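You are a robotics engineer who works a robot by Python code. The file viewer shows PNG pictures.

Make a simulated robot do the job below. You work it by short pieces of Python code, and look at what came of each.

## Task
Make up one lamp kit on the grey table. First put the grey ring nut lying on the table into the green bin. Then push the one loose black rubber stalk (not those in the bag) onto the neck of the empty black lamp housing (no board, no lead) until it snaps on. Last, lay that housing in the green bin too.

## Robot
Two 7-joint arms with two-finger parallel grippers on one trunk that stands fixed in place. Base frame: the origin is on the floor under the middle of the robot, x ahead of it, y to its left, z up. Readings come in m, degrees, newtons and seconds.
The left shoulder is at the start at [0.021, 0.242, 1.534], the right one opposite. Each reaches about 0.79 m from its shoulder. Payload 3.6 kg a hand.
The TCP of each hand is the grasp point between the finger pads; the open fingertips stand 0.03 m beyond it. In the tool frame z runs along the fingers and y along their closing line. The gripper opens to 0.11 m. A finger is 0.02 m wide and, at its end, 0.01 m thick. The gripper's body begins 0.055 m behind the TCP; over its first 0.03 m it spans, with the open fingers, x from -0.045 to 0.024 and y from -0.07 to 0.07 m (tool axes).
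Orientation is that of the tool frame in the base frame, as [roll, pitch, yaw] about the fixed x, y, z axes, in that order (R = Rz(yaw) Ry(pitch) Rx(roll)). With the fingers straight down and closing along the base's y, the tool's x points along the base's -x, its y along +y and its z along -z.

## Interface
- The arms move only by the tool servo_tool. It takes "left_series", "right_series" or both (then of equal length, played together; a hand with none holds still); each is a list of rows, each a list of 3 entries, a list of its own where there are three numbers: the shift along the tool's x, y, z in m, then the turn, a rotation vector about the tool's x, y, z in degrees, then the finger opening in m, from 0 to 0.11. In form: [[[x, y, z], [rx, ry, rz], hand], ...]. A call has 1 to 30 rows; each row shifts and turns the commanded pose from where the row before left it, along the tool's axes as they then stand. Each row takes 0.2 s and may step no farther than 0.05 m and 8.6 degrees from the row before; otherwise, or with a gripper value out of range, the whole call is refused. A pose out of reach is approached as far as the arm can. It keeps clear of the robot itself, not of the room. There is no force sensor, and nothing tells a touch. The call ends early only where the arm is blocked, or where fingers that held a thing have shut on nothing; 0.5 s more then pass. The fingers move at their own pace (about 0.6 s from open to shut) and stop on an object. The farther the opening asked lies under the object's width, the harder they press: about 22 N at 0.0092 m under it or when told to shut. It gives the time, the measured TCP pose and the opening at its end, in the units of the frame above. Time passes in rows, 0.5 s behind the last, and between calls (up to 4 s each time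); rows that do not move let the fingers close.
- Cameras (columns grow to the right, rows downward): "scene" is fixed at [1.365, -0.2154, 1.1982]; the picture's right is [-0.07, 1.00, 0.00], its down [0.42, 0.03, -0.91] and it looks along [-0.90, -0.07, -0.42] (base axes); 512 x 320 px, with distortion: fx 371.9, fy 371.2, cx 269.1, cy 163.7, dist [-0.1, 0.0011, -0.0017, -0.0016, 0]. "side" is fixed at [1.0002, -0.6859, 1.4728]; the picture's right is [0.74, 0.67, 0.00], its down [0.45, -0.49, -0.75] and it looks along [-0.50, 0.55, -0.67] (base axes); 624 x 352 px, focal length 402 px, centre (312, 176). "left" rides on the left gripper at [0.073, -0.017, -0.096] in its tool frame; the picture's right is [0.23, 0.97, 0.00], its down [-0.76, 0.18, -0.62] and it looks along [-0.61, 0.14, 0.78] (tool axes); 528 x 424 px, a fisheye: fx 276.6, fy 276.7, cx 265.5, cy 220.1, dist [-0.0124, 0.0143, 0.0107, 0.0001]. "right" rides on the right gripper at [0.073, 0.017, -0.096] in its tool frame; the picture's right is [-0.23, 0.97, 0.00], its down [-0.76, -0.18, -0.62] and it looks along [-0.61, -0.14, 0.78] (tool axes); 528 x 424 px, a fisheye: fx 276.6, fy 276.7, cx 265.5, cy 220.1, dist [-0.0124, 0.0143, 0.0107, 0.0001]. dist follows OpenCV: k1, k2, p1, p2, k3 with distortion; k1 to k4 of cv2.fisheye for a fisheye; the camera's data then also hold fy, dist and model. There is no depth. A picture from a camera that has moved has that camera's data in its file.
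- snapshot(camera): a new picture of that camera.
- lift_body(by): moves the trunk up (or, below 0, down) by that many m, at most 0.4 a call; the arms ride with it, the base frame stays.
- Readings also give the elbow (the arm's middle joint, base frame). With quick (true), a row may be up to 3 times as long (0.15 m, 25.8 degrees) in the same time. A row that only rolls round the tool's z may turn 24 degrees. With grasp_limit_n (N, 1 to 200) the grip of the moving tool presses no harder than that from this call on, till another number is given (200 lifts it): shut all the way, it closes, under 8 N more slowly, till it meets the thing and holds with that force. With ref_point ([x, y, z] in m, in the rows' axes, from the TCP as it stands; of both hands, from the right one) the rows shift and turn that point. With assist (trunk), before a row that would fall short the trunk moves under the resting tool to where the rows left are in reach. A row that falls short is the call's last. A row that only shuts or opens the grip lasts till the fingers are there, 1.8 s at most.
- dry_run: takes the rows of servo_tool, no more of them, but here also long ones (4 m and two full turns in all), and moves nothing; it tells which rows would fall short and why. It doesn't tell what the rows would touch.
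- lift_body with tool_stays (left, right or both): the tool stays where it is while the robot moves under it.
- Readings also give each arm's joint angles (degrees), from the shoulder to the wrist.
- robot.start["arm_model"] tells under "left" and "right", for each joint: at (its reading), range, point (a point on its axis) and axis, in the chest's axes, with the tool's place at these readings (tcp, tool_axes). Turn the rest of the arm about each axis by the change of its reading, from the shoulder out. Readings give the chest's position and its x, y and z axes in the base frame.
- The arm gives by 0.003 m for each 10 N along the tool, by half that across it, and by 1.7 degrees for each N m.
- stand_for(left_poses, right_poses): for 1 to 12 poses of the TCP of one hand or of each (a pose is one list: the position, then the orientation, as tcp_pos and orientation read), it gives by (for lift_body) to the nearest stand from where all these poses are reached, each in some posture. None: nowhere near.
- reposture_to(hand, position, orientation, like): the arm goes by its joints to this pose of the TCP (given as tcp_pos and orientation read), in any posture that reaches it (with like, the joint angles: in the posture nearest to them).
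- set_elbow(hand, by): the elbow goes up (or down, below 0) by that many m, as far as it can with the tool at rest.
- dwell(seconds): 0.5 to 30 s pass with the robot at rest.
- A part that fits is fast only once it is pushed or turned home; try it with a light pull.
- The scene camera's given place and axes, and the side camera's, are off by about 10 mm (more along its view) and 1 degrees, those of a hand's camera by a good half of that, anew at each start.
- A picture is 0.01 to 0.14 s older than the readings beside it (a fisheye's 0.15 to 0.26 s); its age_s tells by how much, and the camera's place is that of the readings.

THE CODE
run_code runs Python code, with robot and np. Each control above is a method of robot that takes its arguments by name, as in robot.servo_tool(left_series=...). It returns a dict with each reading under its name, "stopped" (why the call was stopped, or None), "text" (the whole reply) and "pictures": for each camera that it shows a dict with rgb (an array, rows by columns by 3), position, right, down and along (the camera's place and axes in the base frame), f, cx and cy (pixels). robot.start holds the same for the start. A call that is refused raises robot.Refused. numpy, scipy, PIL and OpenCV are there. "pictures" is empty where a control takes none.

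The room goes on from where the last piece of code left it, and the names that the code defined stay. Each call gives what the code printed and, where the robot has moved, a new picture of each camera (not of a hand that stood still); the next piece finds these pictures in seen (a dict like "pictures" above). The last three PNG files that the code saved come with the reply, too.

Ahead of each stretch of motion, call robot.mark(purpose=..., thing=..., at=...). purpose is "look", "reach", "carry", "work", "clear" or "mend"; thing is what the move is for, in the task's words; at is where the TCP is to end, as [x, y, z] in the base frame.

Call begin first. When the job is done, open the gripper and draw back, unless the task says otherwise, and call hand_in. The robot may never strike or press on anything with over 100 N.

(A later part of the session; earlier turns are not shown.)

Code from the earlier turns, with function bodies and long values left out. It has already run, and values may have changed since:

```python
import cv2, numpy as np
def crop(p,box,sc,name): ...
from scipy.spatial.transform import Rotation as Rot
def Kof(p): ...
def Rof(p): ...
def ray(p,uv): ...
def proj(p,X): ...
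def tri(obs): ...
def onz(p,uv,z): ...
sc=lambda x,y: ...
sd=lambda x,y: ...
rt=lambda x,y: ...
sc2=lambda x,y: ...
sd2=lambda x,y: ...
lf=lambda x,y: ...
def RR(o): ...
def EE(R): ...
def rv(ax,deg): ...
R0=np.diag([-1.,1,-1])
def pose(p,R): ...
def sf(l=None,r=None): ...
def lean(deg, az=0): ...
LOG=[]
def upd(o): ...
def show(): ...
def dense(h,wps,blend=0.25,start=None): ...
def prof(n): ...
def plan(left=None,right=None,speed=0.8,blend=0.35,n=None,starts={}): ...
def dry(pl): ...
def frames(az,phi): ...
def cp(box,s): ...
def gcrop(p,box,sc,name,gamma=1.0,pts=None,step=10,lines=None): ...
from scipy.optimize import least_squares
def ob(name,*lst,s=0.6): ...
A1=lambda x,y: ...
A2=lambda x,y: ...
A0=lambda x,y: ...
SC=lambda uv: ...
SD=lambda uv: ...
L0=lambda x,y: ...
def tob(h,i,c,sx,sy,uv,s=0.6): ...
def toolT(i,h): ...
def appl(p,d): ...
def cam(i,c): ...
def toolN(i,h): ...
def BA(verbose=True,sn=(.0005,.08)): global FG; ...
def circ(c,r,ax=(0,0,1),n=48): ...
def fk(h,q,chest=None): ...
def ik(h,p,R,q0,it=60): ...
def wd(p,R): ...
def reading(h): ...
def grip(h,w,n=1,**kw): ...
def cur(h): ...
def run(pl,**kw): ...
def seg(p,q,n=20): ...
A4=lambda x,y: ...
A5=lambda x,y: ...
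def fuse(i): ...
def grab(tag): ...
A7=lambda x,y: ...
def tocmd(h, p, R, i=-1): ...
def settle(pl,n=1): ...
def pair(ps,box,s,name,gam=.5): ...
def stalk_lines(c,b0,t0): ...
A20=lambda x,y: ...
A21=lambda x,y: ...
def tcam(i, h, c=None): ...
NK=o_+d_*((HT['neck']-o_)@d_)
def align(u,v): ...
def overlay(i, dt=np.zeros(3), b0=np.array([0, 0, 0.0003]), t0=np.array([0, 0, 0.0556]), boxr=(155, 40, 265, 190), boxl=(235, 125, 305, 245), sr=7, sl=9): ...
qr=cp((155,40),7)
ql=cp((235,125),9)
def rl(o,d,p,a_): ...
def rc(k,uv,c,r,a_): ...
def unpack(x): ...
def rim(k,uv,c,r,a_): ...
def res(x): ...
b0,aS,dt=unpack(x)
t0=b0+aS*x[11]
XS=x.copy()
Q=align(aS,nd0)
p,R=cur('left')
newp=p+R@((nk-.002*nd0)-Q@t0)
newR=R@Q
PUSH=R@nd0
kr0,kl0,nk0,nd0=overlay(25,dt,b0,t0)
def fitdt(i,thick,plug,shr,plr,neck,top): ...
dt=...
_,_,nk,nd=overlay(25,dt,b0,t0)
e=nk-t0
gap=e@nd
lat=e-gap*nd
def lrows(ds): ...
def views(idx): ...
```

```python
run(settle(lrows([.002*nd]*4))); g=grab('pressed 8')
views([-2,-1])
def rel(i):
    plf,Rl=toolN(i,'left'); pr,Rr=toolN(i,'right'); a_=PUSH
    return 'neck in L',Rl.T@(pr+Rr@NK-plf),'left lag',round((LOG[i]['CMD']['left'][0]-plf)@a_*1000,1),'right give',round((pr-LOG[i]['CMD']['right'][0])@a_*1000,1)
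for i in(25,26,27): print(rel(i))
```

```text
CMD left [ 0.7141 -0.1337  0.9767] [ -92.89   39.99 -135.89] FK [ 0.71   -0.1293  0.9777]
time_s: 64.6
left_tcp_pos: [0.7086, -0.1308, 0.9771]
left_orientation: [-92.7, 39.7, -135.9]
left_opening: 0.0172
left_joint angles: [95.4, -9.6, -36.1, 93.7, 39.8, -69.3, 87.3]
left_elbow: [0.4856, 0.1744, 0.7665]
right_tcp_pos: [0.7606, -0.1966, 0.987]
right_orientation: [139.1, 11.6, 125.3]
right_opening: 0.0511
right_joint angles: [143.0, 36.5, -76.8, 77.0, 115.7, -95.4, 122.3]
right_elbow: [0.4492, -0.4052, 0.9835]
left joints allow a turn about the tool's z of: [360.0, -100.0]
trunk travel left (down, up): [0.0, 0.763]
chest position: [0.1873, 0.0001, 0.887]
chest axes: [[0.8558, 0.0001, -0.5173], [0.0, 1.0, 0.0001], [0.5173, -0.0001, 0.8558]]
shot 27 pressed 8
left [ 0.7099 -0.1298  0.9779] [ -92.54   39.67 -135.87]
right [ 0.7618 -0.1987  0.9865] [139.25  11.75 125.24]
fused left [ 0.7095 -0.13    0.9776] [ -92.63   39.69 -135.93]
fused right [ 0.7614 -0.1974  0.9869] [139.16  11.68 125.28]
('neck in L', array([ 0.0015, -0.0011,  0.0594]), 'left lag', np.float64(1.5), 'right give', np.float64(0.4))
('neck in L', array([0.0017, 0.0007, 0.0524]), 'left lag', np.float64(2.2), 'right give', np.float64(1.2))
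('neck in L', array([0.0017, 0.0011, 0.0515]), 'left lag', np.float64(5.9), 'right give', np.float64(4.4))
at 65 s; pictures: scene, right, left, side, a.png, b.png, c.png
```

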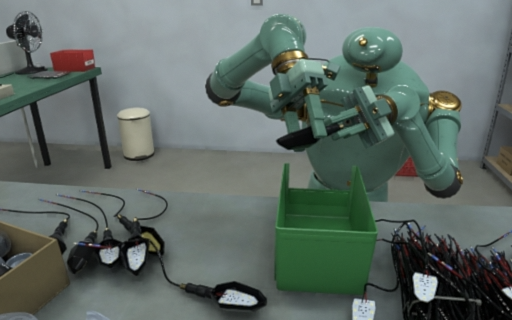

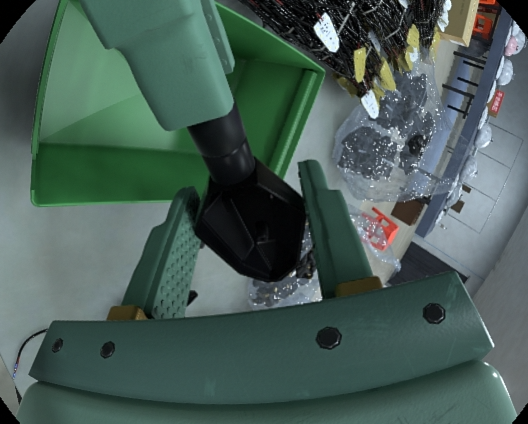

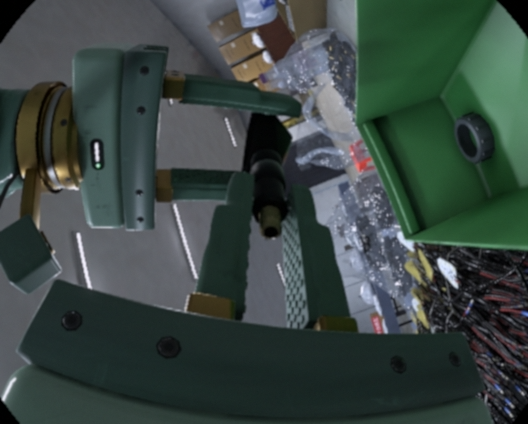

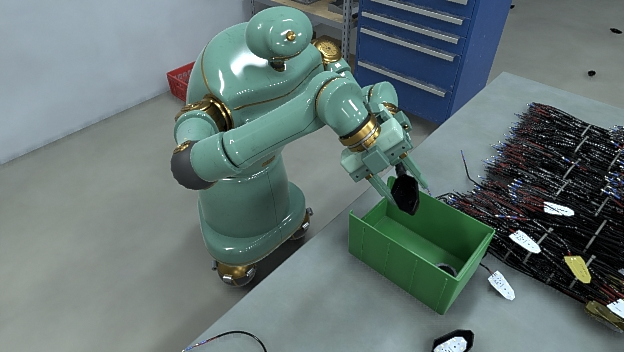

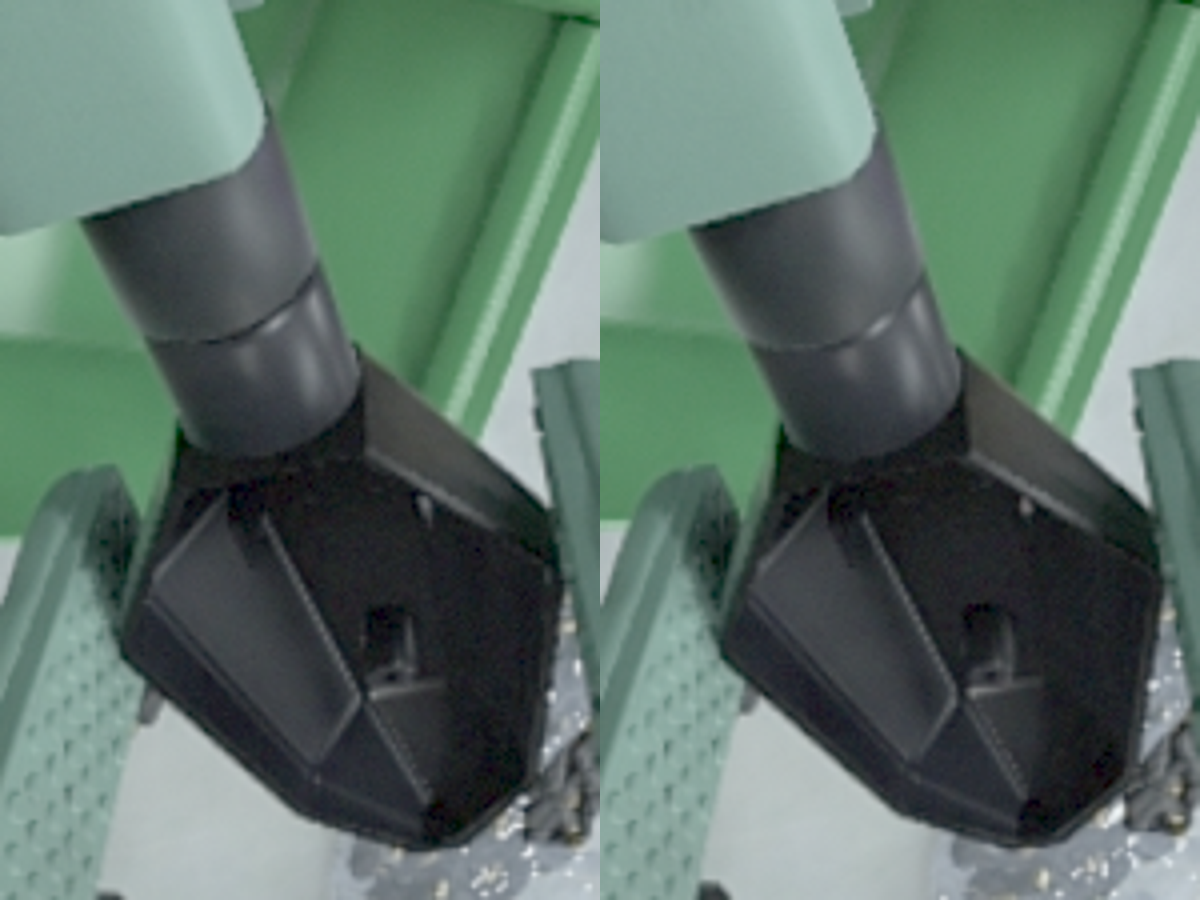

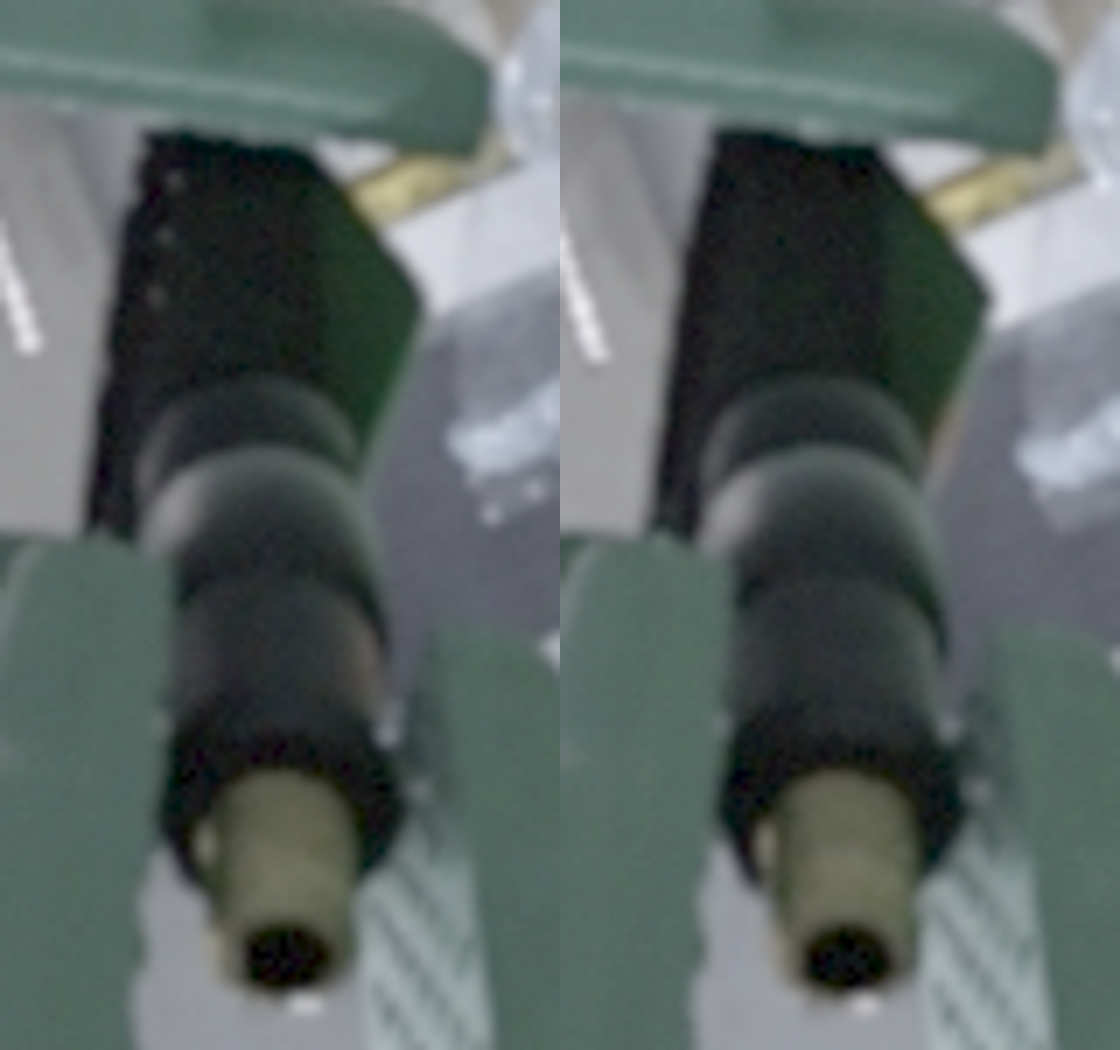

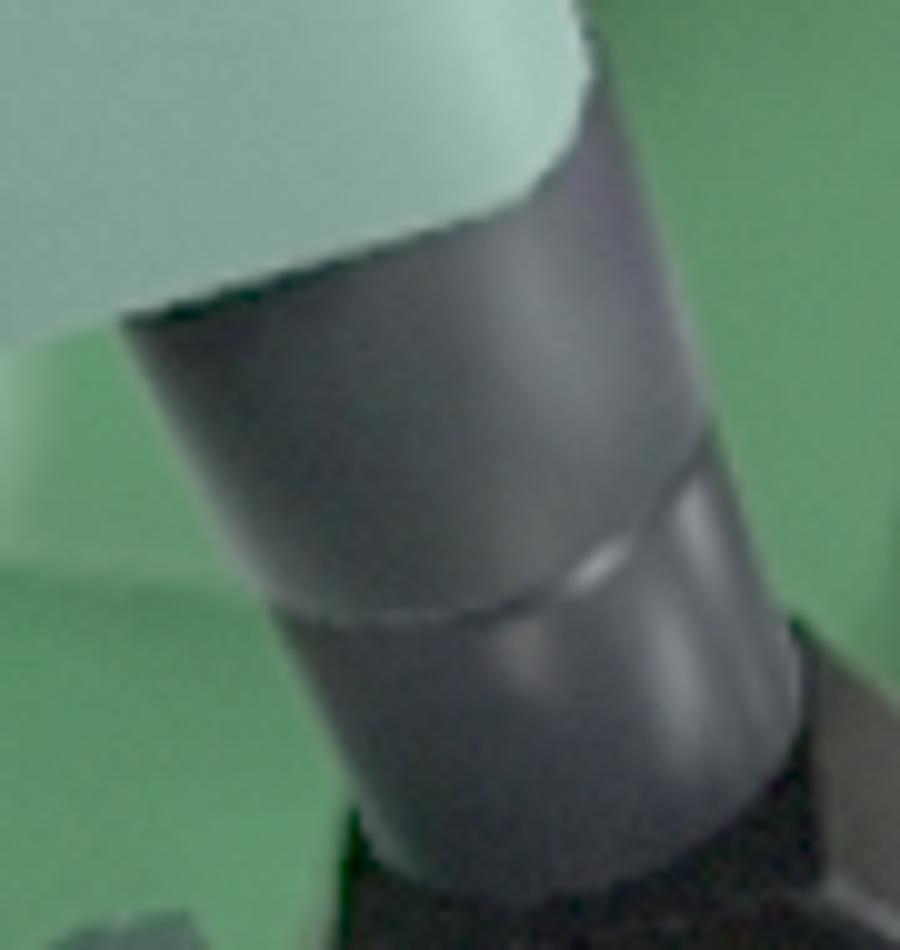

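```python
run(lrows([.00175*nd]*2)); g=grab('pressed 11.5')
run(settle(lrows([-.003*nd]*4+[-.0022*nd]))); g=grab('pull')
for i in(25,26,27,28,29): print(rel(i))
views([-2,-1])
```

```text
CMD left [ 0.7165 -0.1362  0.9767] [ -92.89   39.99 -135.89] FK [ 0.7123 -0.1308  0.9784]
time_s: 65.3
left_tcp_pos: [0.7122, -0.1325, 0.9774]
left_orientation: [-92.7, 39.6, -135.8]
left_opening: 0.0172
left_joint angles: [95.7, -9.9, -36.1, 92.9, 39.4, -68.9, 87.2]
left_elbow: [0.4881, 0.1727, 0.7673]
right_tcp_pos: [0.7611, -0.1994, 0.9865]
right_orientation: [139.1, 11.9, 125.4]
right_opening: 0.0511
right_joint angles: [143.0, 36.6, -76.8, 77.0, 115.8, -95.5, 122.1]
right_elbow: [0.4496, -0.4102, 0.9828]
left joints allow a turn about the tool's z of: [360.0, -100.0]
trunk travel left (down, up): [0.0, 0.763]
chest position: [0.1873, 0.0001, 0.887]
chest axes: [[0.8558, 0.0001, -0.5173], [0.0, 1.0, 0.0001], [0.5173, -0.0001, 0.8558]]
shot 28 pressed 11.5
left [ 0.7112 -0.1328  0.9781] [ -92.73   39.73 -135.86]
right [ 0.7613 -0.1983  0.986 ] [139.23  11.8  125.44]
fused left [ 0.7119 -0.132   0.978 ] [ -92.68   39.68 -135.81]
fused right [ 0.7614 -0.1985  0.9865] [139.19  11.82 125.42]
CMD left [ 0.7066 -0.1261  0.9766] [ -92.89   39.99 -135.89] FK [ 0.7074 -0.1248  0.978 ]
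time_s: 66.6
left_tcp_pos: [0.708, -0.126, 0.9775]
left_orientation: [-92.5, 39.7, -135.2]
left_opening: 0.0172
left_joint angles: [94.8, -9.5, -35.8, 95.1, 39.3, -70.6, 88.0]
left_elbow: [0.4874, 0.1733, 0.7648]
right_tcp_pos: [0.7576, -0.1924, 0.9853]
right_orientation: [139.4, 11.6, 126.4]
right_opening: 0.051
right_joint angles: [143.1, 36.5, -76.7, 77.9, 116.4, -95.5, 122.4]
right_elbow: [0.4491, -0.4002, 0.9815]
left joints allow a turn about the tool's z of: [360.0, -100.0]
trunk travel left (down, up): [0.0, 0.763]
chest position: [0.1873, 0.0001, 0.887]
chest axes: [[0.8558, 0.0001, -0.5173], [0.0, 1.0, 0.0001], [0.5173, -0.0001, 0.8558]]
shot 29 pull
left [ 0.707  -0.1253  0.9779] [ -92.58   39.78 -135.33]
right [ 0.7579 -0.1911  0.9859] [139.34  11.56 126.48]
fused left [ 0.7075 -0.1254  0.9778] [ -92.53   39.74 -135.27]
fused right [ 0.7576 -0.1915  0.9862] [139.34  11.58 126.42]
('neck in L', array([ 0.0015, -0.0011,  0.0594]), 'left lag', np.float64(1.5), 'right give', np.float64(0.4))
('neck in L', array([0.0017, 0.0007, 0.0524]), 'left lag', np.float64(2.2), 'right give', np.float64(1.2))
('neck in L', array([0.0017, 0.0011, 0.0515]), 'left lag', np.float64(5.9), 'right give', np.float64(4.4))
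('neck in L', array([0.0033, 0.001 , 0.0491]), 'left lag', np.float64(6.2), 'right give', np.float64(5.2))
('neck in L', array([0.0035, 0.0009, 0.0491]), 'left lag', np.float64(-0.1), 'right give', np.float64(-2.5))
at 67 s; pictures: scene, right, left, side, a.png, b.png, c.png
```

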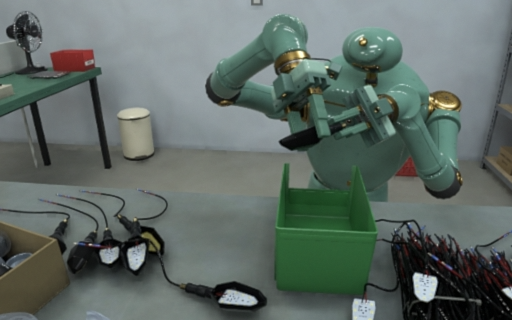

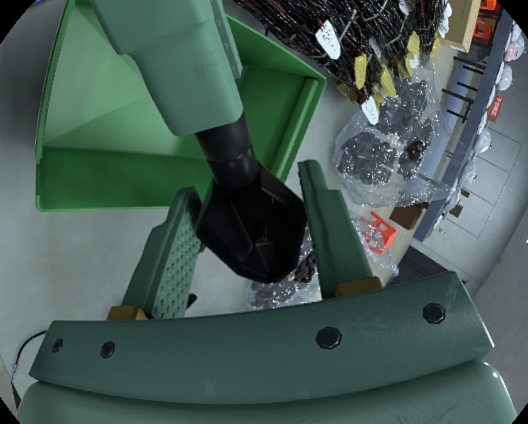

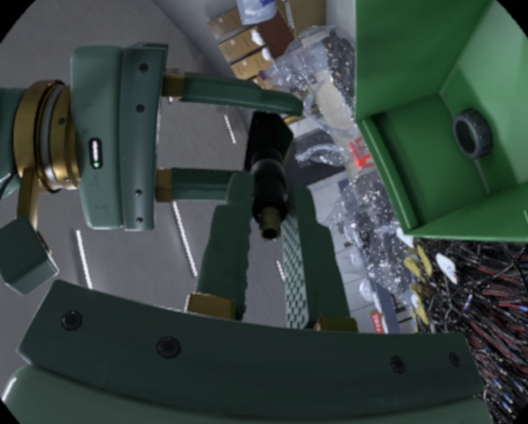

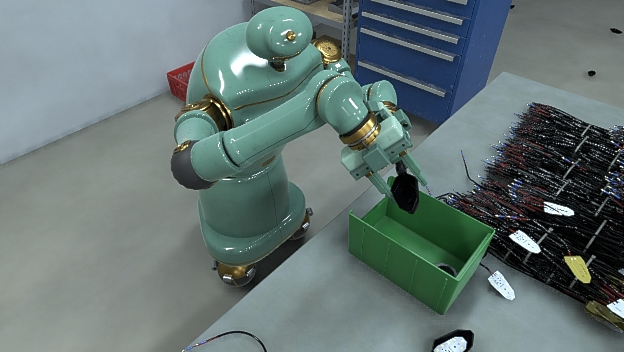

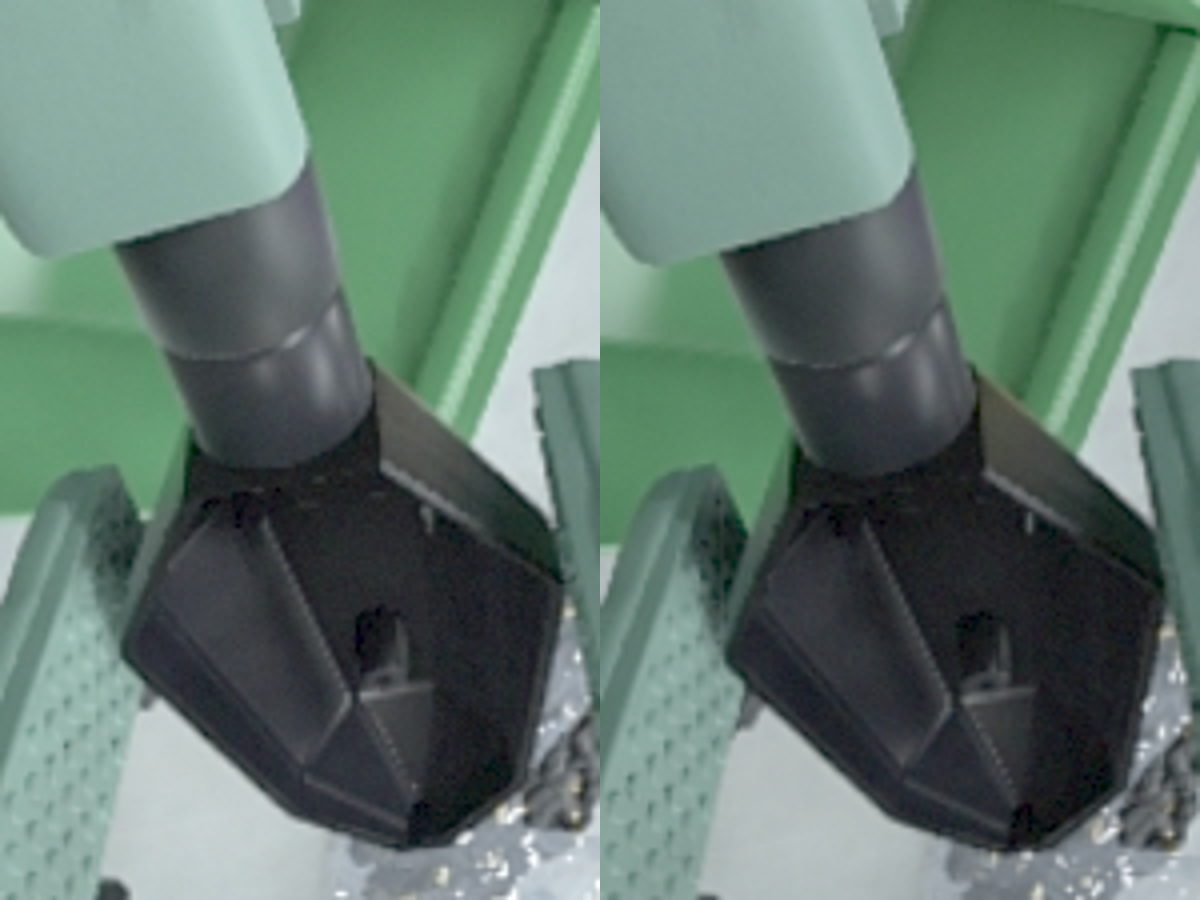

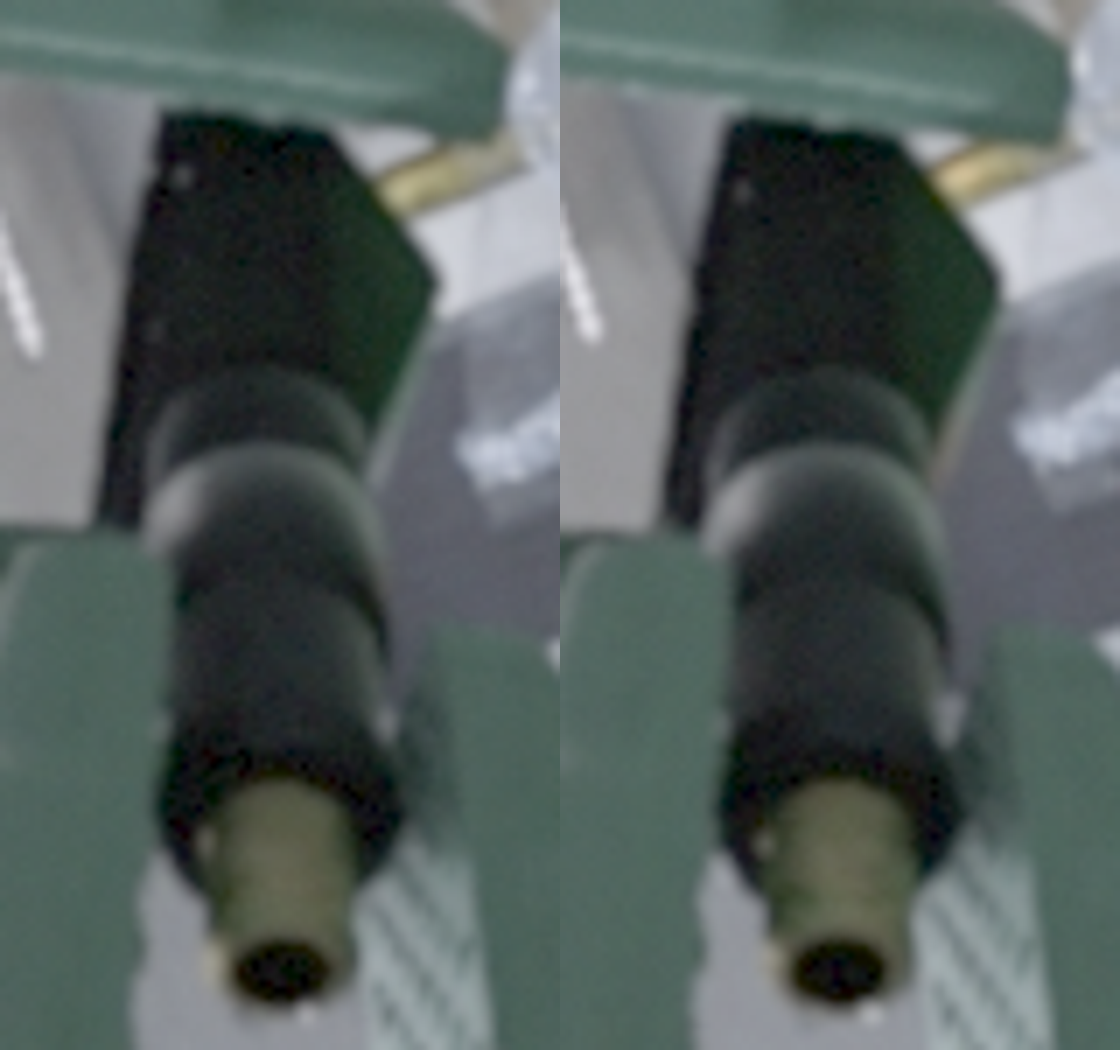

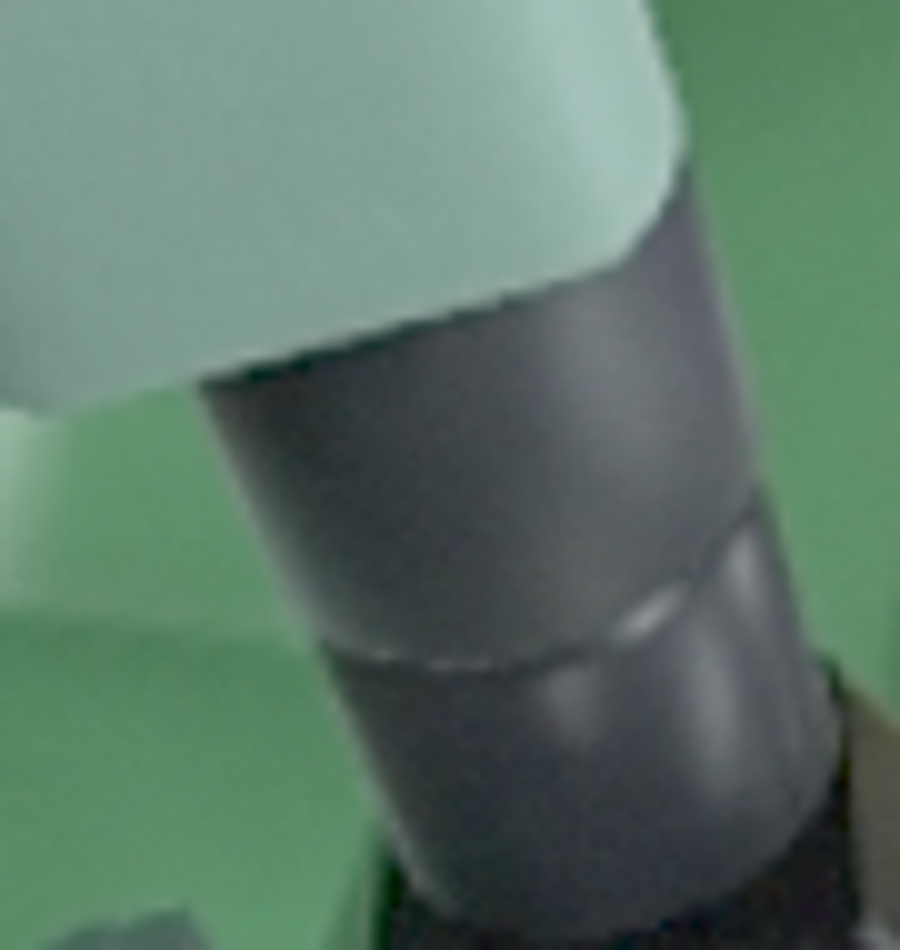

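```python
run(lrows([.004*nd]))
robot.mark(purpose='clear',thing='black rubber stalk',at=[.63,.06,.99])
grip('left',.04)
p,R=cur('left')
pl=plan(left=[(p-.075*R[:,2],R,.04),([.63,.06,.99],R,.04)],speed=.6,blend=.45); o=dry(pl)
if 'every row is in reach' in o['text']:
    run(pl); g=grab('left clear')
    gcrop(g['right'],(130,0,330,300),3,'a.png',.5); gcrop(g['scene'],(270,90,380,165),12,'b.png',.6); gcrop(g['left'],(170,0,528,220),4,'c.png',.6)
```

```text
CMD left [ 0.7094 -0.129   0.9766] [ -92.89   39.99 -135.89] FK [ 0.7089 -0.1268  0.9782]
time_s: 67.2
left_tcp_pos: [0.7087, -0.1282, 0.9763]
left_orientation: [-92.5, 39.7, -135.6]
left_opening: 0.0172
left_joint angles: [95.1, -9.6, -35.9, 94.4, 39.4, -70.0, 87.6]
left_elbow: [0.4855, 0.1731, 0.7658]
right_tcp_pos: [0.758, -0.1938, 0.9871]
right_orientation: [139.3, 11.7, 126.1]
right_opening: 0.051
right_joint angles: [143.0, 36.5, -76.7, 77.6, 116.2, -95.5, 122.2]
right_elbow: [0.4513, -0.4048, 0.9849]
left joints allow a turn about the tool's z of: [360.0, -100.0]
trunk travel left (down, up): [0.0, 0.763]
chest position: [0.1873, 0.0001, 0.887]
chest axes: [[0.8558, 0.0001, -0.5173], [0.0, 1.0, 0.0001], [0.5173, -0.0001, 0.8558]]
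CMD left [ 0.7094 -0.129   0.9766] [ -92.89   39.99 -135.89] FK [ 0.7089 -0.1286  0.9772]
time_s: 67.8
left_tcp_pos: [0.7098, -0.1292, 0.9759]
left_orientation: [-93.0, 40.0, -135.8]
left_opening: 0.0401
left_joint angles: [95.2, -9.8, -36.0, 94.1, 39.5, -70.2, 87.5]
left_elbow: [0.4881, 0.1678, 0.7643]
right_tcp_pos: [0.7581, -0.1932, 0.9879]
right_orientation: [139.1, 11.4, 125.7]
right_opening: 0.051
right_joint angles: [143.1, 36.5, -76.7, 77.5, 116.3, -95.5, 122.6]
right_elbow: [0.4509, -0.4012, 0.9812]
left joints allow a turn about the tool's z of: [360.0, -100.0]
trunk travel left (down, up): [0.0, 0.763]
chest position: [0.1873, 0.0001, 0.887]
chest axes: [[0.8558, 0.0001, -0.5173], [0.0, 1.0, 0.0001], [0.5173, -0.0001, 0.8558]]
rows [11]
every row is in reach
CMD left [0.63 0.06 0.99] [ -92.89   39.99 -135.89] FK [0.6296 0.0615 0.9909]
time_s: 70.3
left_tcp_pos: [0.6297, 0.0612, 0.988]
left_orientation: [-93.0, 40.0, -135.8]
left_opening: 0.0401
left_joint angles: [87.9, 13.9, -19.1, 127.8, 70.2, -92.9, 96.3]
left_elbow: [0.473, 0.3071, 0.7331]
right_tcp_pos: [0.7581, -0.1931, 0.9876]
right_orientation: [139.3, 11.4, 125.8]
right_opening: 0.051
right_joint angles: [143.0, 36.5, -76.7, 77.5, 116.2, -95.4, 122.6]
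right_elbow: [0.4509, -0.4012, 0.9812]
left joints allow a turn about the tool's z of: [340.0, -90.0]
trunk travel left (down, up): [0.0, 0.763]
chest position: [0.1871, 0.0003, 0.8874]
chest axes: [[0.8561, -0.0001, -0.5168], [0.0, 1.0, -0.0001], [0.5168, 0.0001, 0.8561]]
shot 30 left clear
left [0.6298 0.0617 0.9916] [ -93.04   40.1  -135.84]
right [ 0.7594 -0.193   0.9864] [139.29  11.39 125.95]
fused left [0.6297 0.0615 0.9902] [ -93.02   40.05 -135.83]
fused right [ 0.7588 -0.193   0.9873] [139.24  11.37 125.85]
at 70 s; pictures: scene, left, side, a.png, b.png, c.png
```

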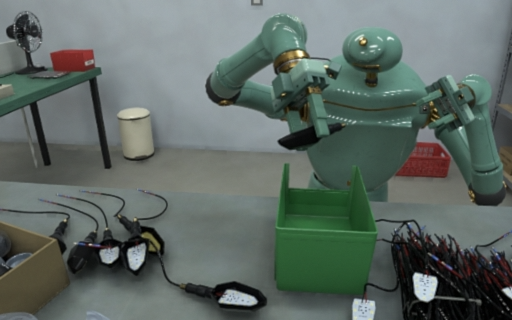

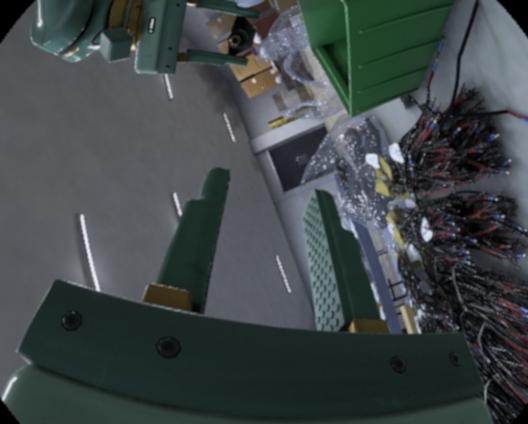

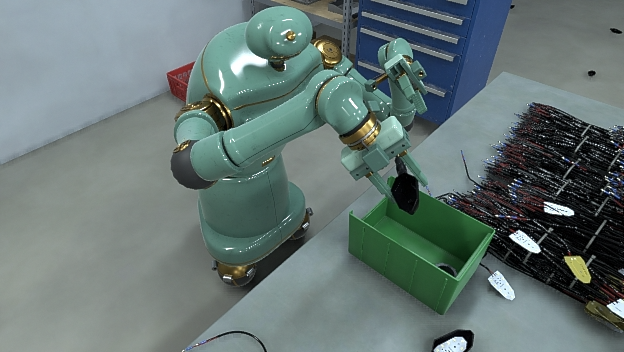

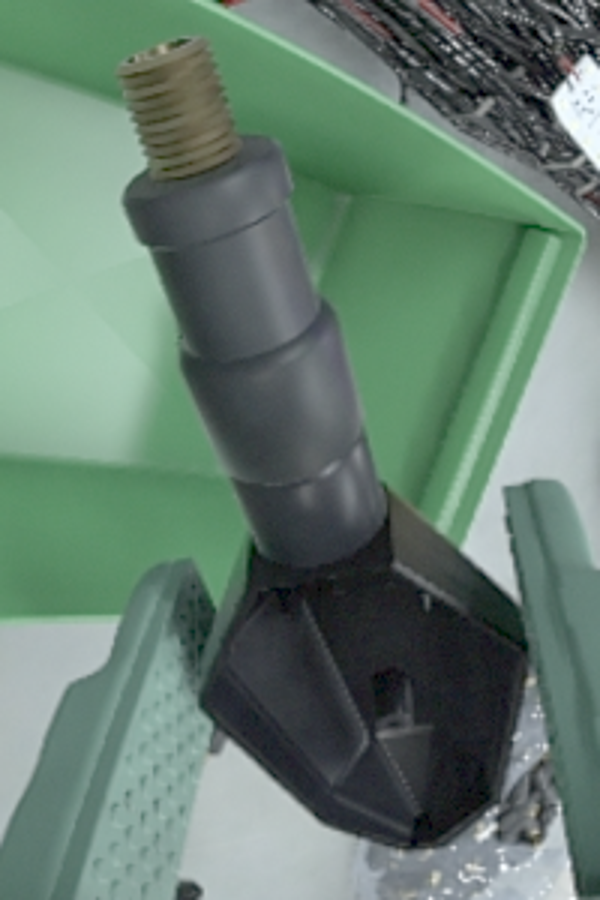

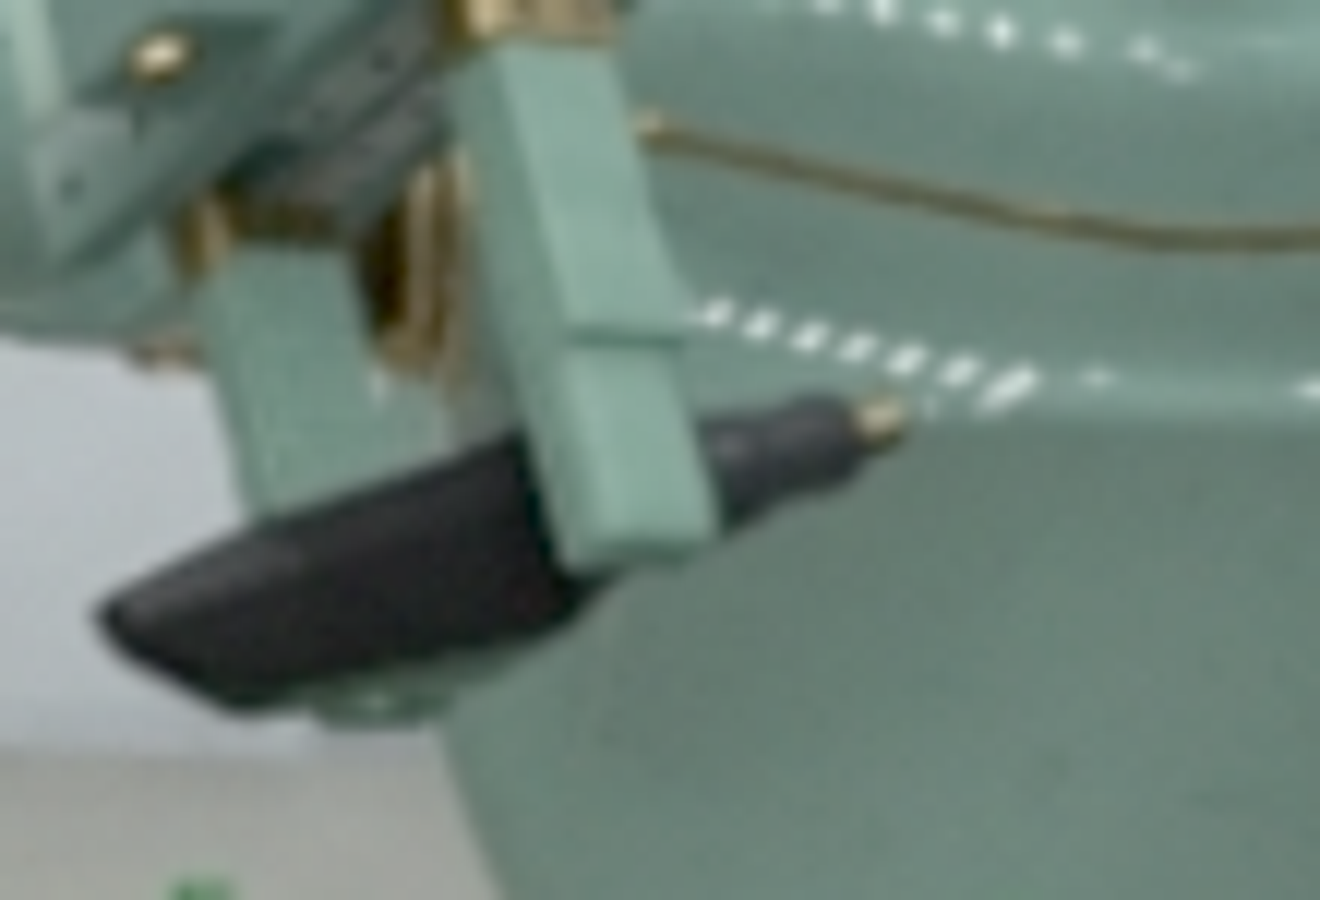

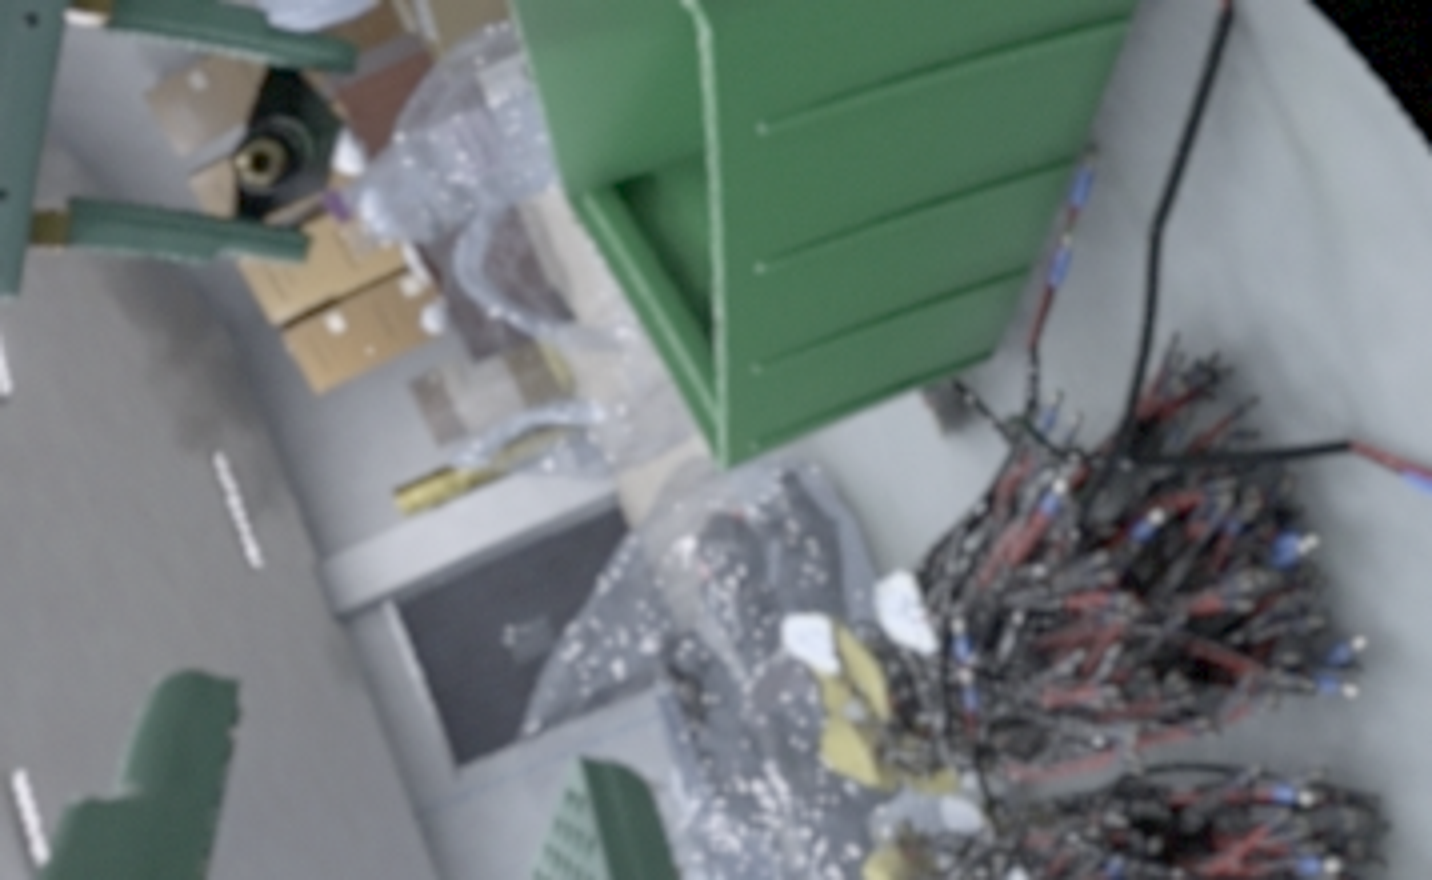

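```python
pr,Rr=toolN(30,'right')
br=tri([(cam(30,'right'),cp((130,0),3)(162,56)),(cam(30,'left'),cp((170,0),4)(259,164)),(cam(30,'scene'),cp((270,90),12)(895,418))]); BR=Rr.T@(br[0]-pr); print(br,BR)
tp=tri([(cam(30,'right'),cp((130,0),3)(422,848)),(cam(30,'scene'),cp((270,90),12)(100,615))]); TP=Rr.T@(tp[0]-pr); print(tp,TP)
gcrop(LOG[18]['left'],(420,80,528,240),6,'a.png',.6,lines=[proj(cam(18,'left'),circ([.875,-.161,.784],.0185))])
c=cam(19,'right'); gcrop(c,(70,60,200,290),4,'b.png',.7,lines=[proj(c,seg([.686,-.092,.765],[.686,-.231,.765])),proj(c,seg([.686,-.10,.833],[.686,-.225,.833]))])
print(tri([(cam(0,'scene'),sc2(535,245)),(cam(0,'side'),sd2(303,203))]))
```

```text
(array([ 0.7123, -0.1259,  0.9791]), [0.0023, 0.0019, 0.0006]) [ 0.0816  0.0065 -0.0051]
(array([ 0.8088, -0.241 ,  0.9801]), [0.0008, 0.0008]) [-0.0654 -0.004   0.0236]
(array([ 0.6844, -0.1007,  0.827 ]), [0.0012, 0.0012])
at 70 s; pictures: a.png, b.png
```

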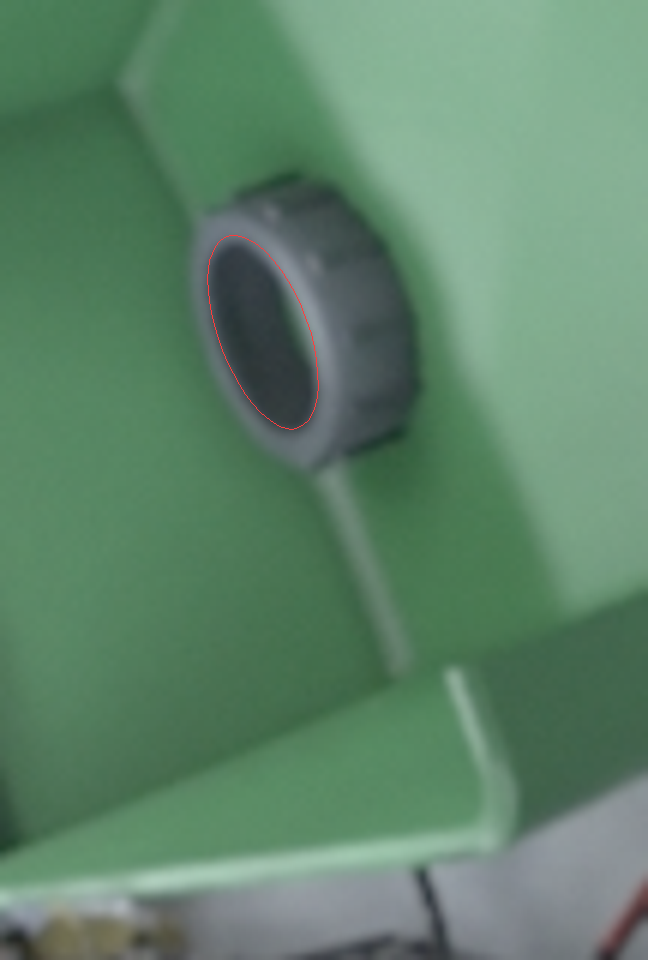

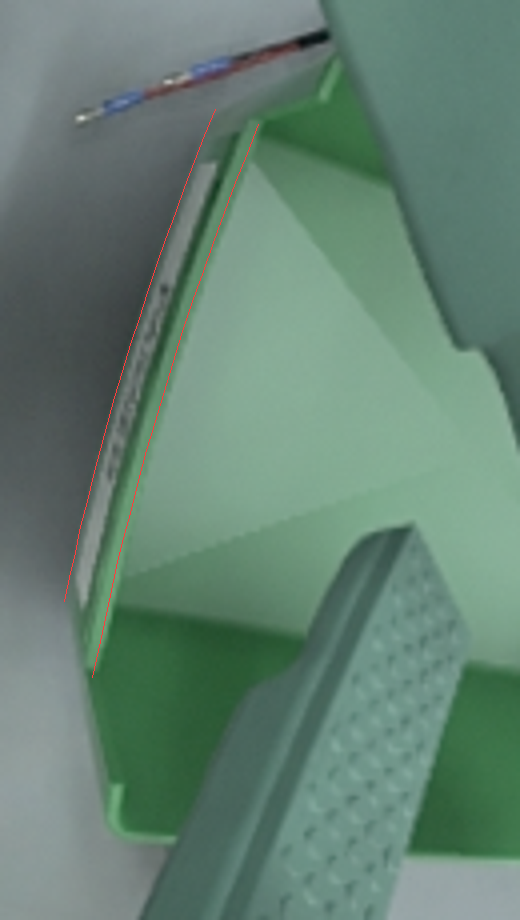

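```python
pf=np.array([.7757,-.1622,.7975]); Rf=lean(7.5)@R0
wp=[([.78,-.1622,.925],lean(20)@R0,0.),([.778,-.1622,.84],lean(11)@R0,0.),(pf,Rf,0.)]
pl=settle(plan(right=wp,speed=.5,blend=.4)); o=dry(pl)
p,R=cur('right')
for r in pl['right_series']:
    p=p+R@np.array(r[0],float); R=R@Rot.from_rotvec(np.radians(r[1])).as_matrix()
    print(p.round(3),'brass',(p+R@BR).round(3),'tip',(p+R@TP).round(3),'fing',(p+R@[0,-.04,.03]).round(3))
```

```text
rows [23]
every row is in reach
[ 0.76  -0.193  0.987] brass [ 0.712 -0.127  0.978] tip [ 0.81 -0.24  0.98] fing [ 0.757 -0.207  0.939]
[ 0.76  -0.192  0.985] brass [ 0.711 -0.127  0.975] tip [ 0.812 -0.238  0.979] fing [ 0.757 -0.208  0.937]
[ 0.761 -0.19   0.981] brass [ 0.709 -0.128  0.969] tip [ 0.815 -0.234  0.976] fing [ 0.759 -0.208  0.935]
[ 0.763 -0.188  0.977] brass [ 0.708 -0.129  0.962] tip [ 0.819 -0.229  0.973] fing [ 0.761 -0.208  0.931]
[ 0.764 -0.185  0.972] brass [ 0.706 -0.13   0.956] tip [ 0.822 -0.224  0.97 ] fing [ 0.763 -0.208  0.927]
[ 0.766 -0.183  0.967] brass [ 0.705 -0.132  0.949] tip [ 0.826 -0.219  0.966] fing [ 0.765 -0.208  0.924]
[ 0.767 -0.181  0.963] brass [ 0.703 -0.134  0.943] tip [ 0.829 -0.214  0.963] fing [ 0.767 -0.208  0.921]
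[ 0.769 -0.179  0.958] brass [ 0.702 -0.136  0.937] tip [ 0.832 -0.208  0.959] fing [ 0.769 -0.208  0.918]
[ 0.771 -0.176  0.954] brass [ 0.701 -0.138  0.931] tip [ 0.835 -0.203  0.955] fing [ 0.772 -0.208  0.915]
[ 0.772 -0.174  0.949] brass [ 0.701 -0.141  0.926] tip [ 0.838 -0.197  0.951] fing [ 0.775 -0.207  0.912]
[ 0.774 -0.172  0.945] brass [ 0.7   -0.144  0.921] tip [ 0.84  -0.191  0.946] fing [ 0.777 -0.207  0.909]
[ 0.775 -0.17   0.94 ] brass [ 0.7   -0.146  0.916] tip [ 0.843 -0.185  0.942] fing [ 0.78  -0.206  0.906]
[ 0.777 -0.167  0.935] brass [ 0.7   -0.149  0.911] tip [ 0.845 -0.18   0.937] fing [ 0.783 -0.205  0.903]
[ 0.778 -0.165  0.931] brass [ 0.701 -0.152  0.907] tip [ 0.847 -0.174  0.932] fing [ 0.786 -0.204  0.9  ]
[ 0.779 -0.163  0.922] brass [ 0.701 -0.154  0.899] tip [ 0.848 -0.169  0.922] fing [ 0.788 -0.203  0.893]
[ 0.779 -0.162  0.906] brass [ 0.7   -0.156  0.885] tip [ 0.849 -0.167  0.903] fing [ 0.789 -0.202  0.877]
[ 0.779 -0.162  0.883] brass [ 0.699 -0.156  0.866] tip [ 0.848 -0.166  0.878] fing [ 0.787 -0.202  0.854]
[ 0.778 -0.162  0.858] brass [ 0.698 -0.156  0.845] tip [ 0.847 -0.166  0.85 ] fing [ 0.785 -0.202  0.829]
[ 0.778 -0.162  0.834] brass [ 0.696 -0.156  0.824] tip [ 0.846 -0.166  0.823] fing [ 0.783 -0.202  0.805]
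[ 0.777 -0.162  0.816] brass [ 0.695 -0.156  0.808] tip [ 0.845 -0.166  0.803] fing [ 0.781 -0.202  0.786]
[ 0.776 -0.162  0.804] brass [ 0.694 -0.156  0.797] tip [ 0.844 -0.166  0.789] fing [ 0.78  -0.202  0.774]
[ 0.776 -0.162  0.798] brass [ 0.694 -0.156  0.792] tip [ 0.844 -0.166  0.783] fing [ 0.78  -0.202  0.768]
[ 0.776 -0.162  0.798] brass [ 0.694 -0.156  0.792] tip [ 0.844 -0.166  0.783] fing [ 0.78  -0.202  0.768]
at 70 s; pictures: scene, side
```

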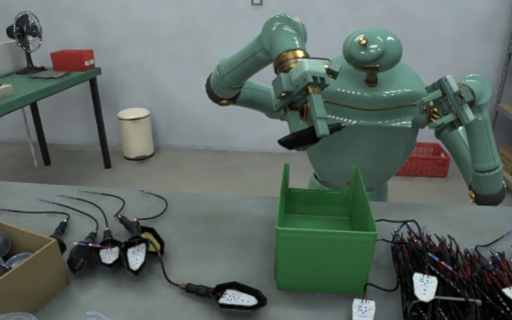

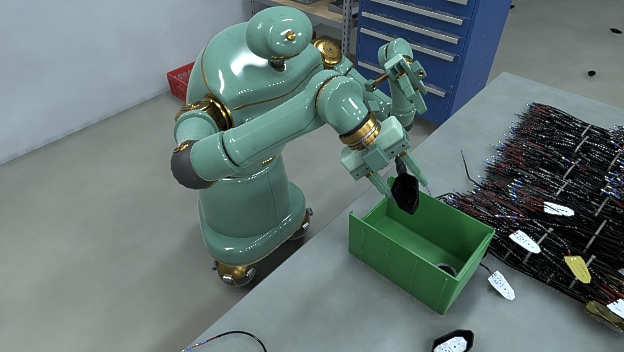

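```python
robot.mark(purpose='carry',thing='black lamp housing with the stalk on',at=[float(v) for v in pf])
run(pl); g=grab('in bin')
gcrop(g['right'],(60,0,450,330),3,'a.png',.5)
```

```text
CMD right [ 0.7757 -0.1622  0.7975] [-180.     7.5 -180. ] FK [ 0.7758 -0.162   0.7971]
time_s: 75.0
left_tcp_pos: [0.63, 0.0608, 0.9882]
left_orientation: [-93.0, 40.0, -135.8]
left_opening: 0.0401
left_joint angles: [87.9, 13.9, -19.1, 127.8, 70.2, -92.9, 96.3]
left_elbow: [0.4732, 0.3078, 0.7377]
right_tcp_pos: [0.7761, -0.1626, 0.7968]
right_orientation: [-179.7, 7.7, 179.9]
right_opening: 0.051
right_joint angles: [128.6, 17.0, -81.5, 53.0, 125.3, -119.5, 76.4]
right_elbow: [0.5055, -0.3068, 0.9207]
right joints allow a turn about the tool's z of: [120.0, -260.0]
trunk travel left (down, up): [0.0, 0.763]
chest position: [0.1871, 0.0002, 0.8874]
chest axes: [[0.8561, 0.0, -0.5168], [0.0, 1.0, 0.0], [0.5168, 0.0, 0.8561]]
shot 31 in bin
left [0.6301 0.0613 0.9919] [ -93.07   40.11 -135.85]
right [ 0.7756 -0.1619  0.7964] [-179.79    7.56 -179.94]
fused left [0.6299 0.0612 0.9903] [ -93.03   40.06 -135.84]
fused right [ 0.7758 -0.1622  0.7968] [-179.77    7.6   179.96]
at 75 s; pictures: scene, right, side, a.png
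```

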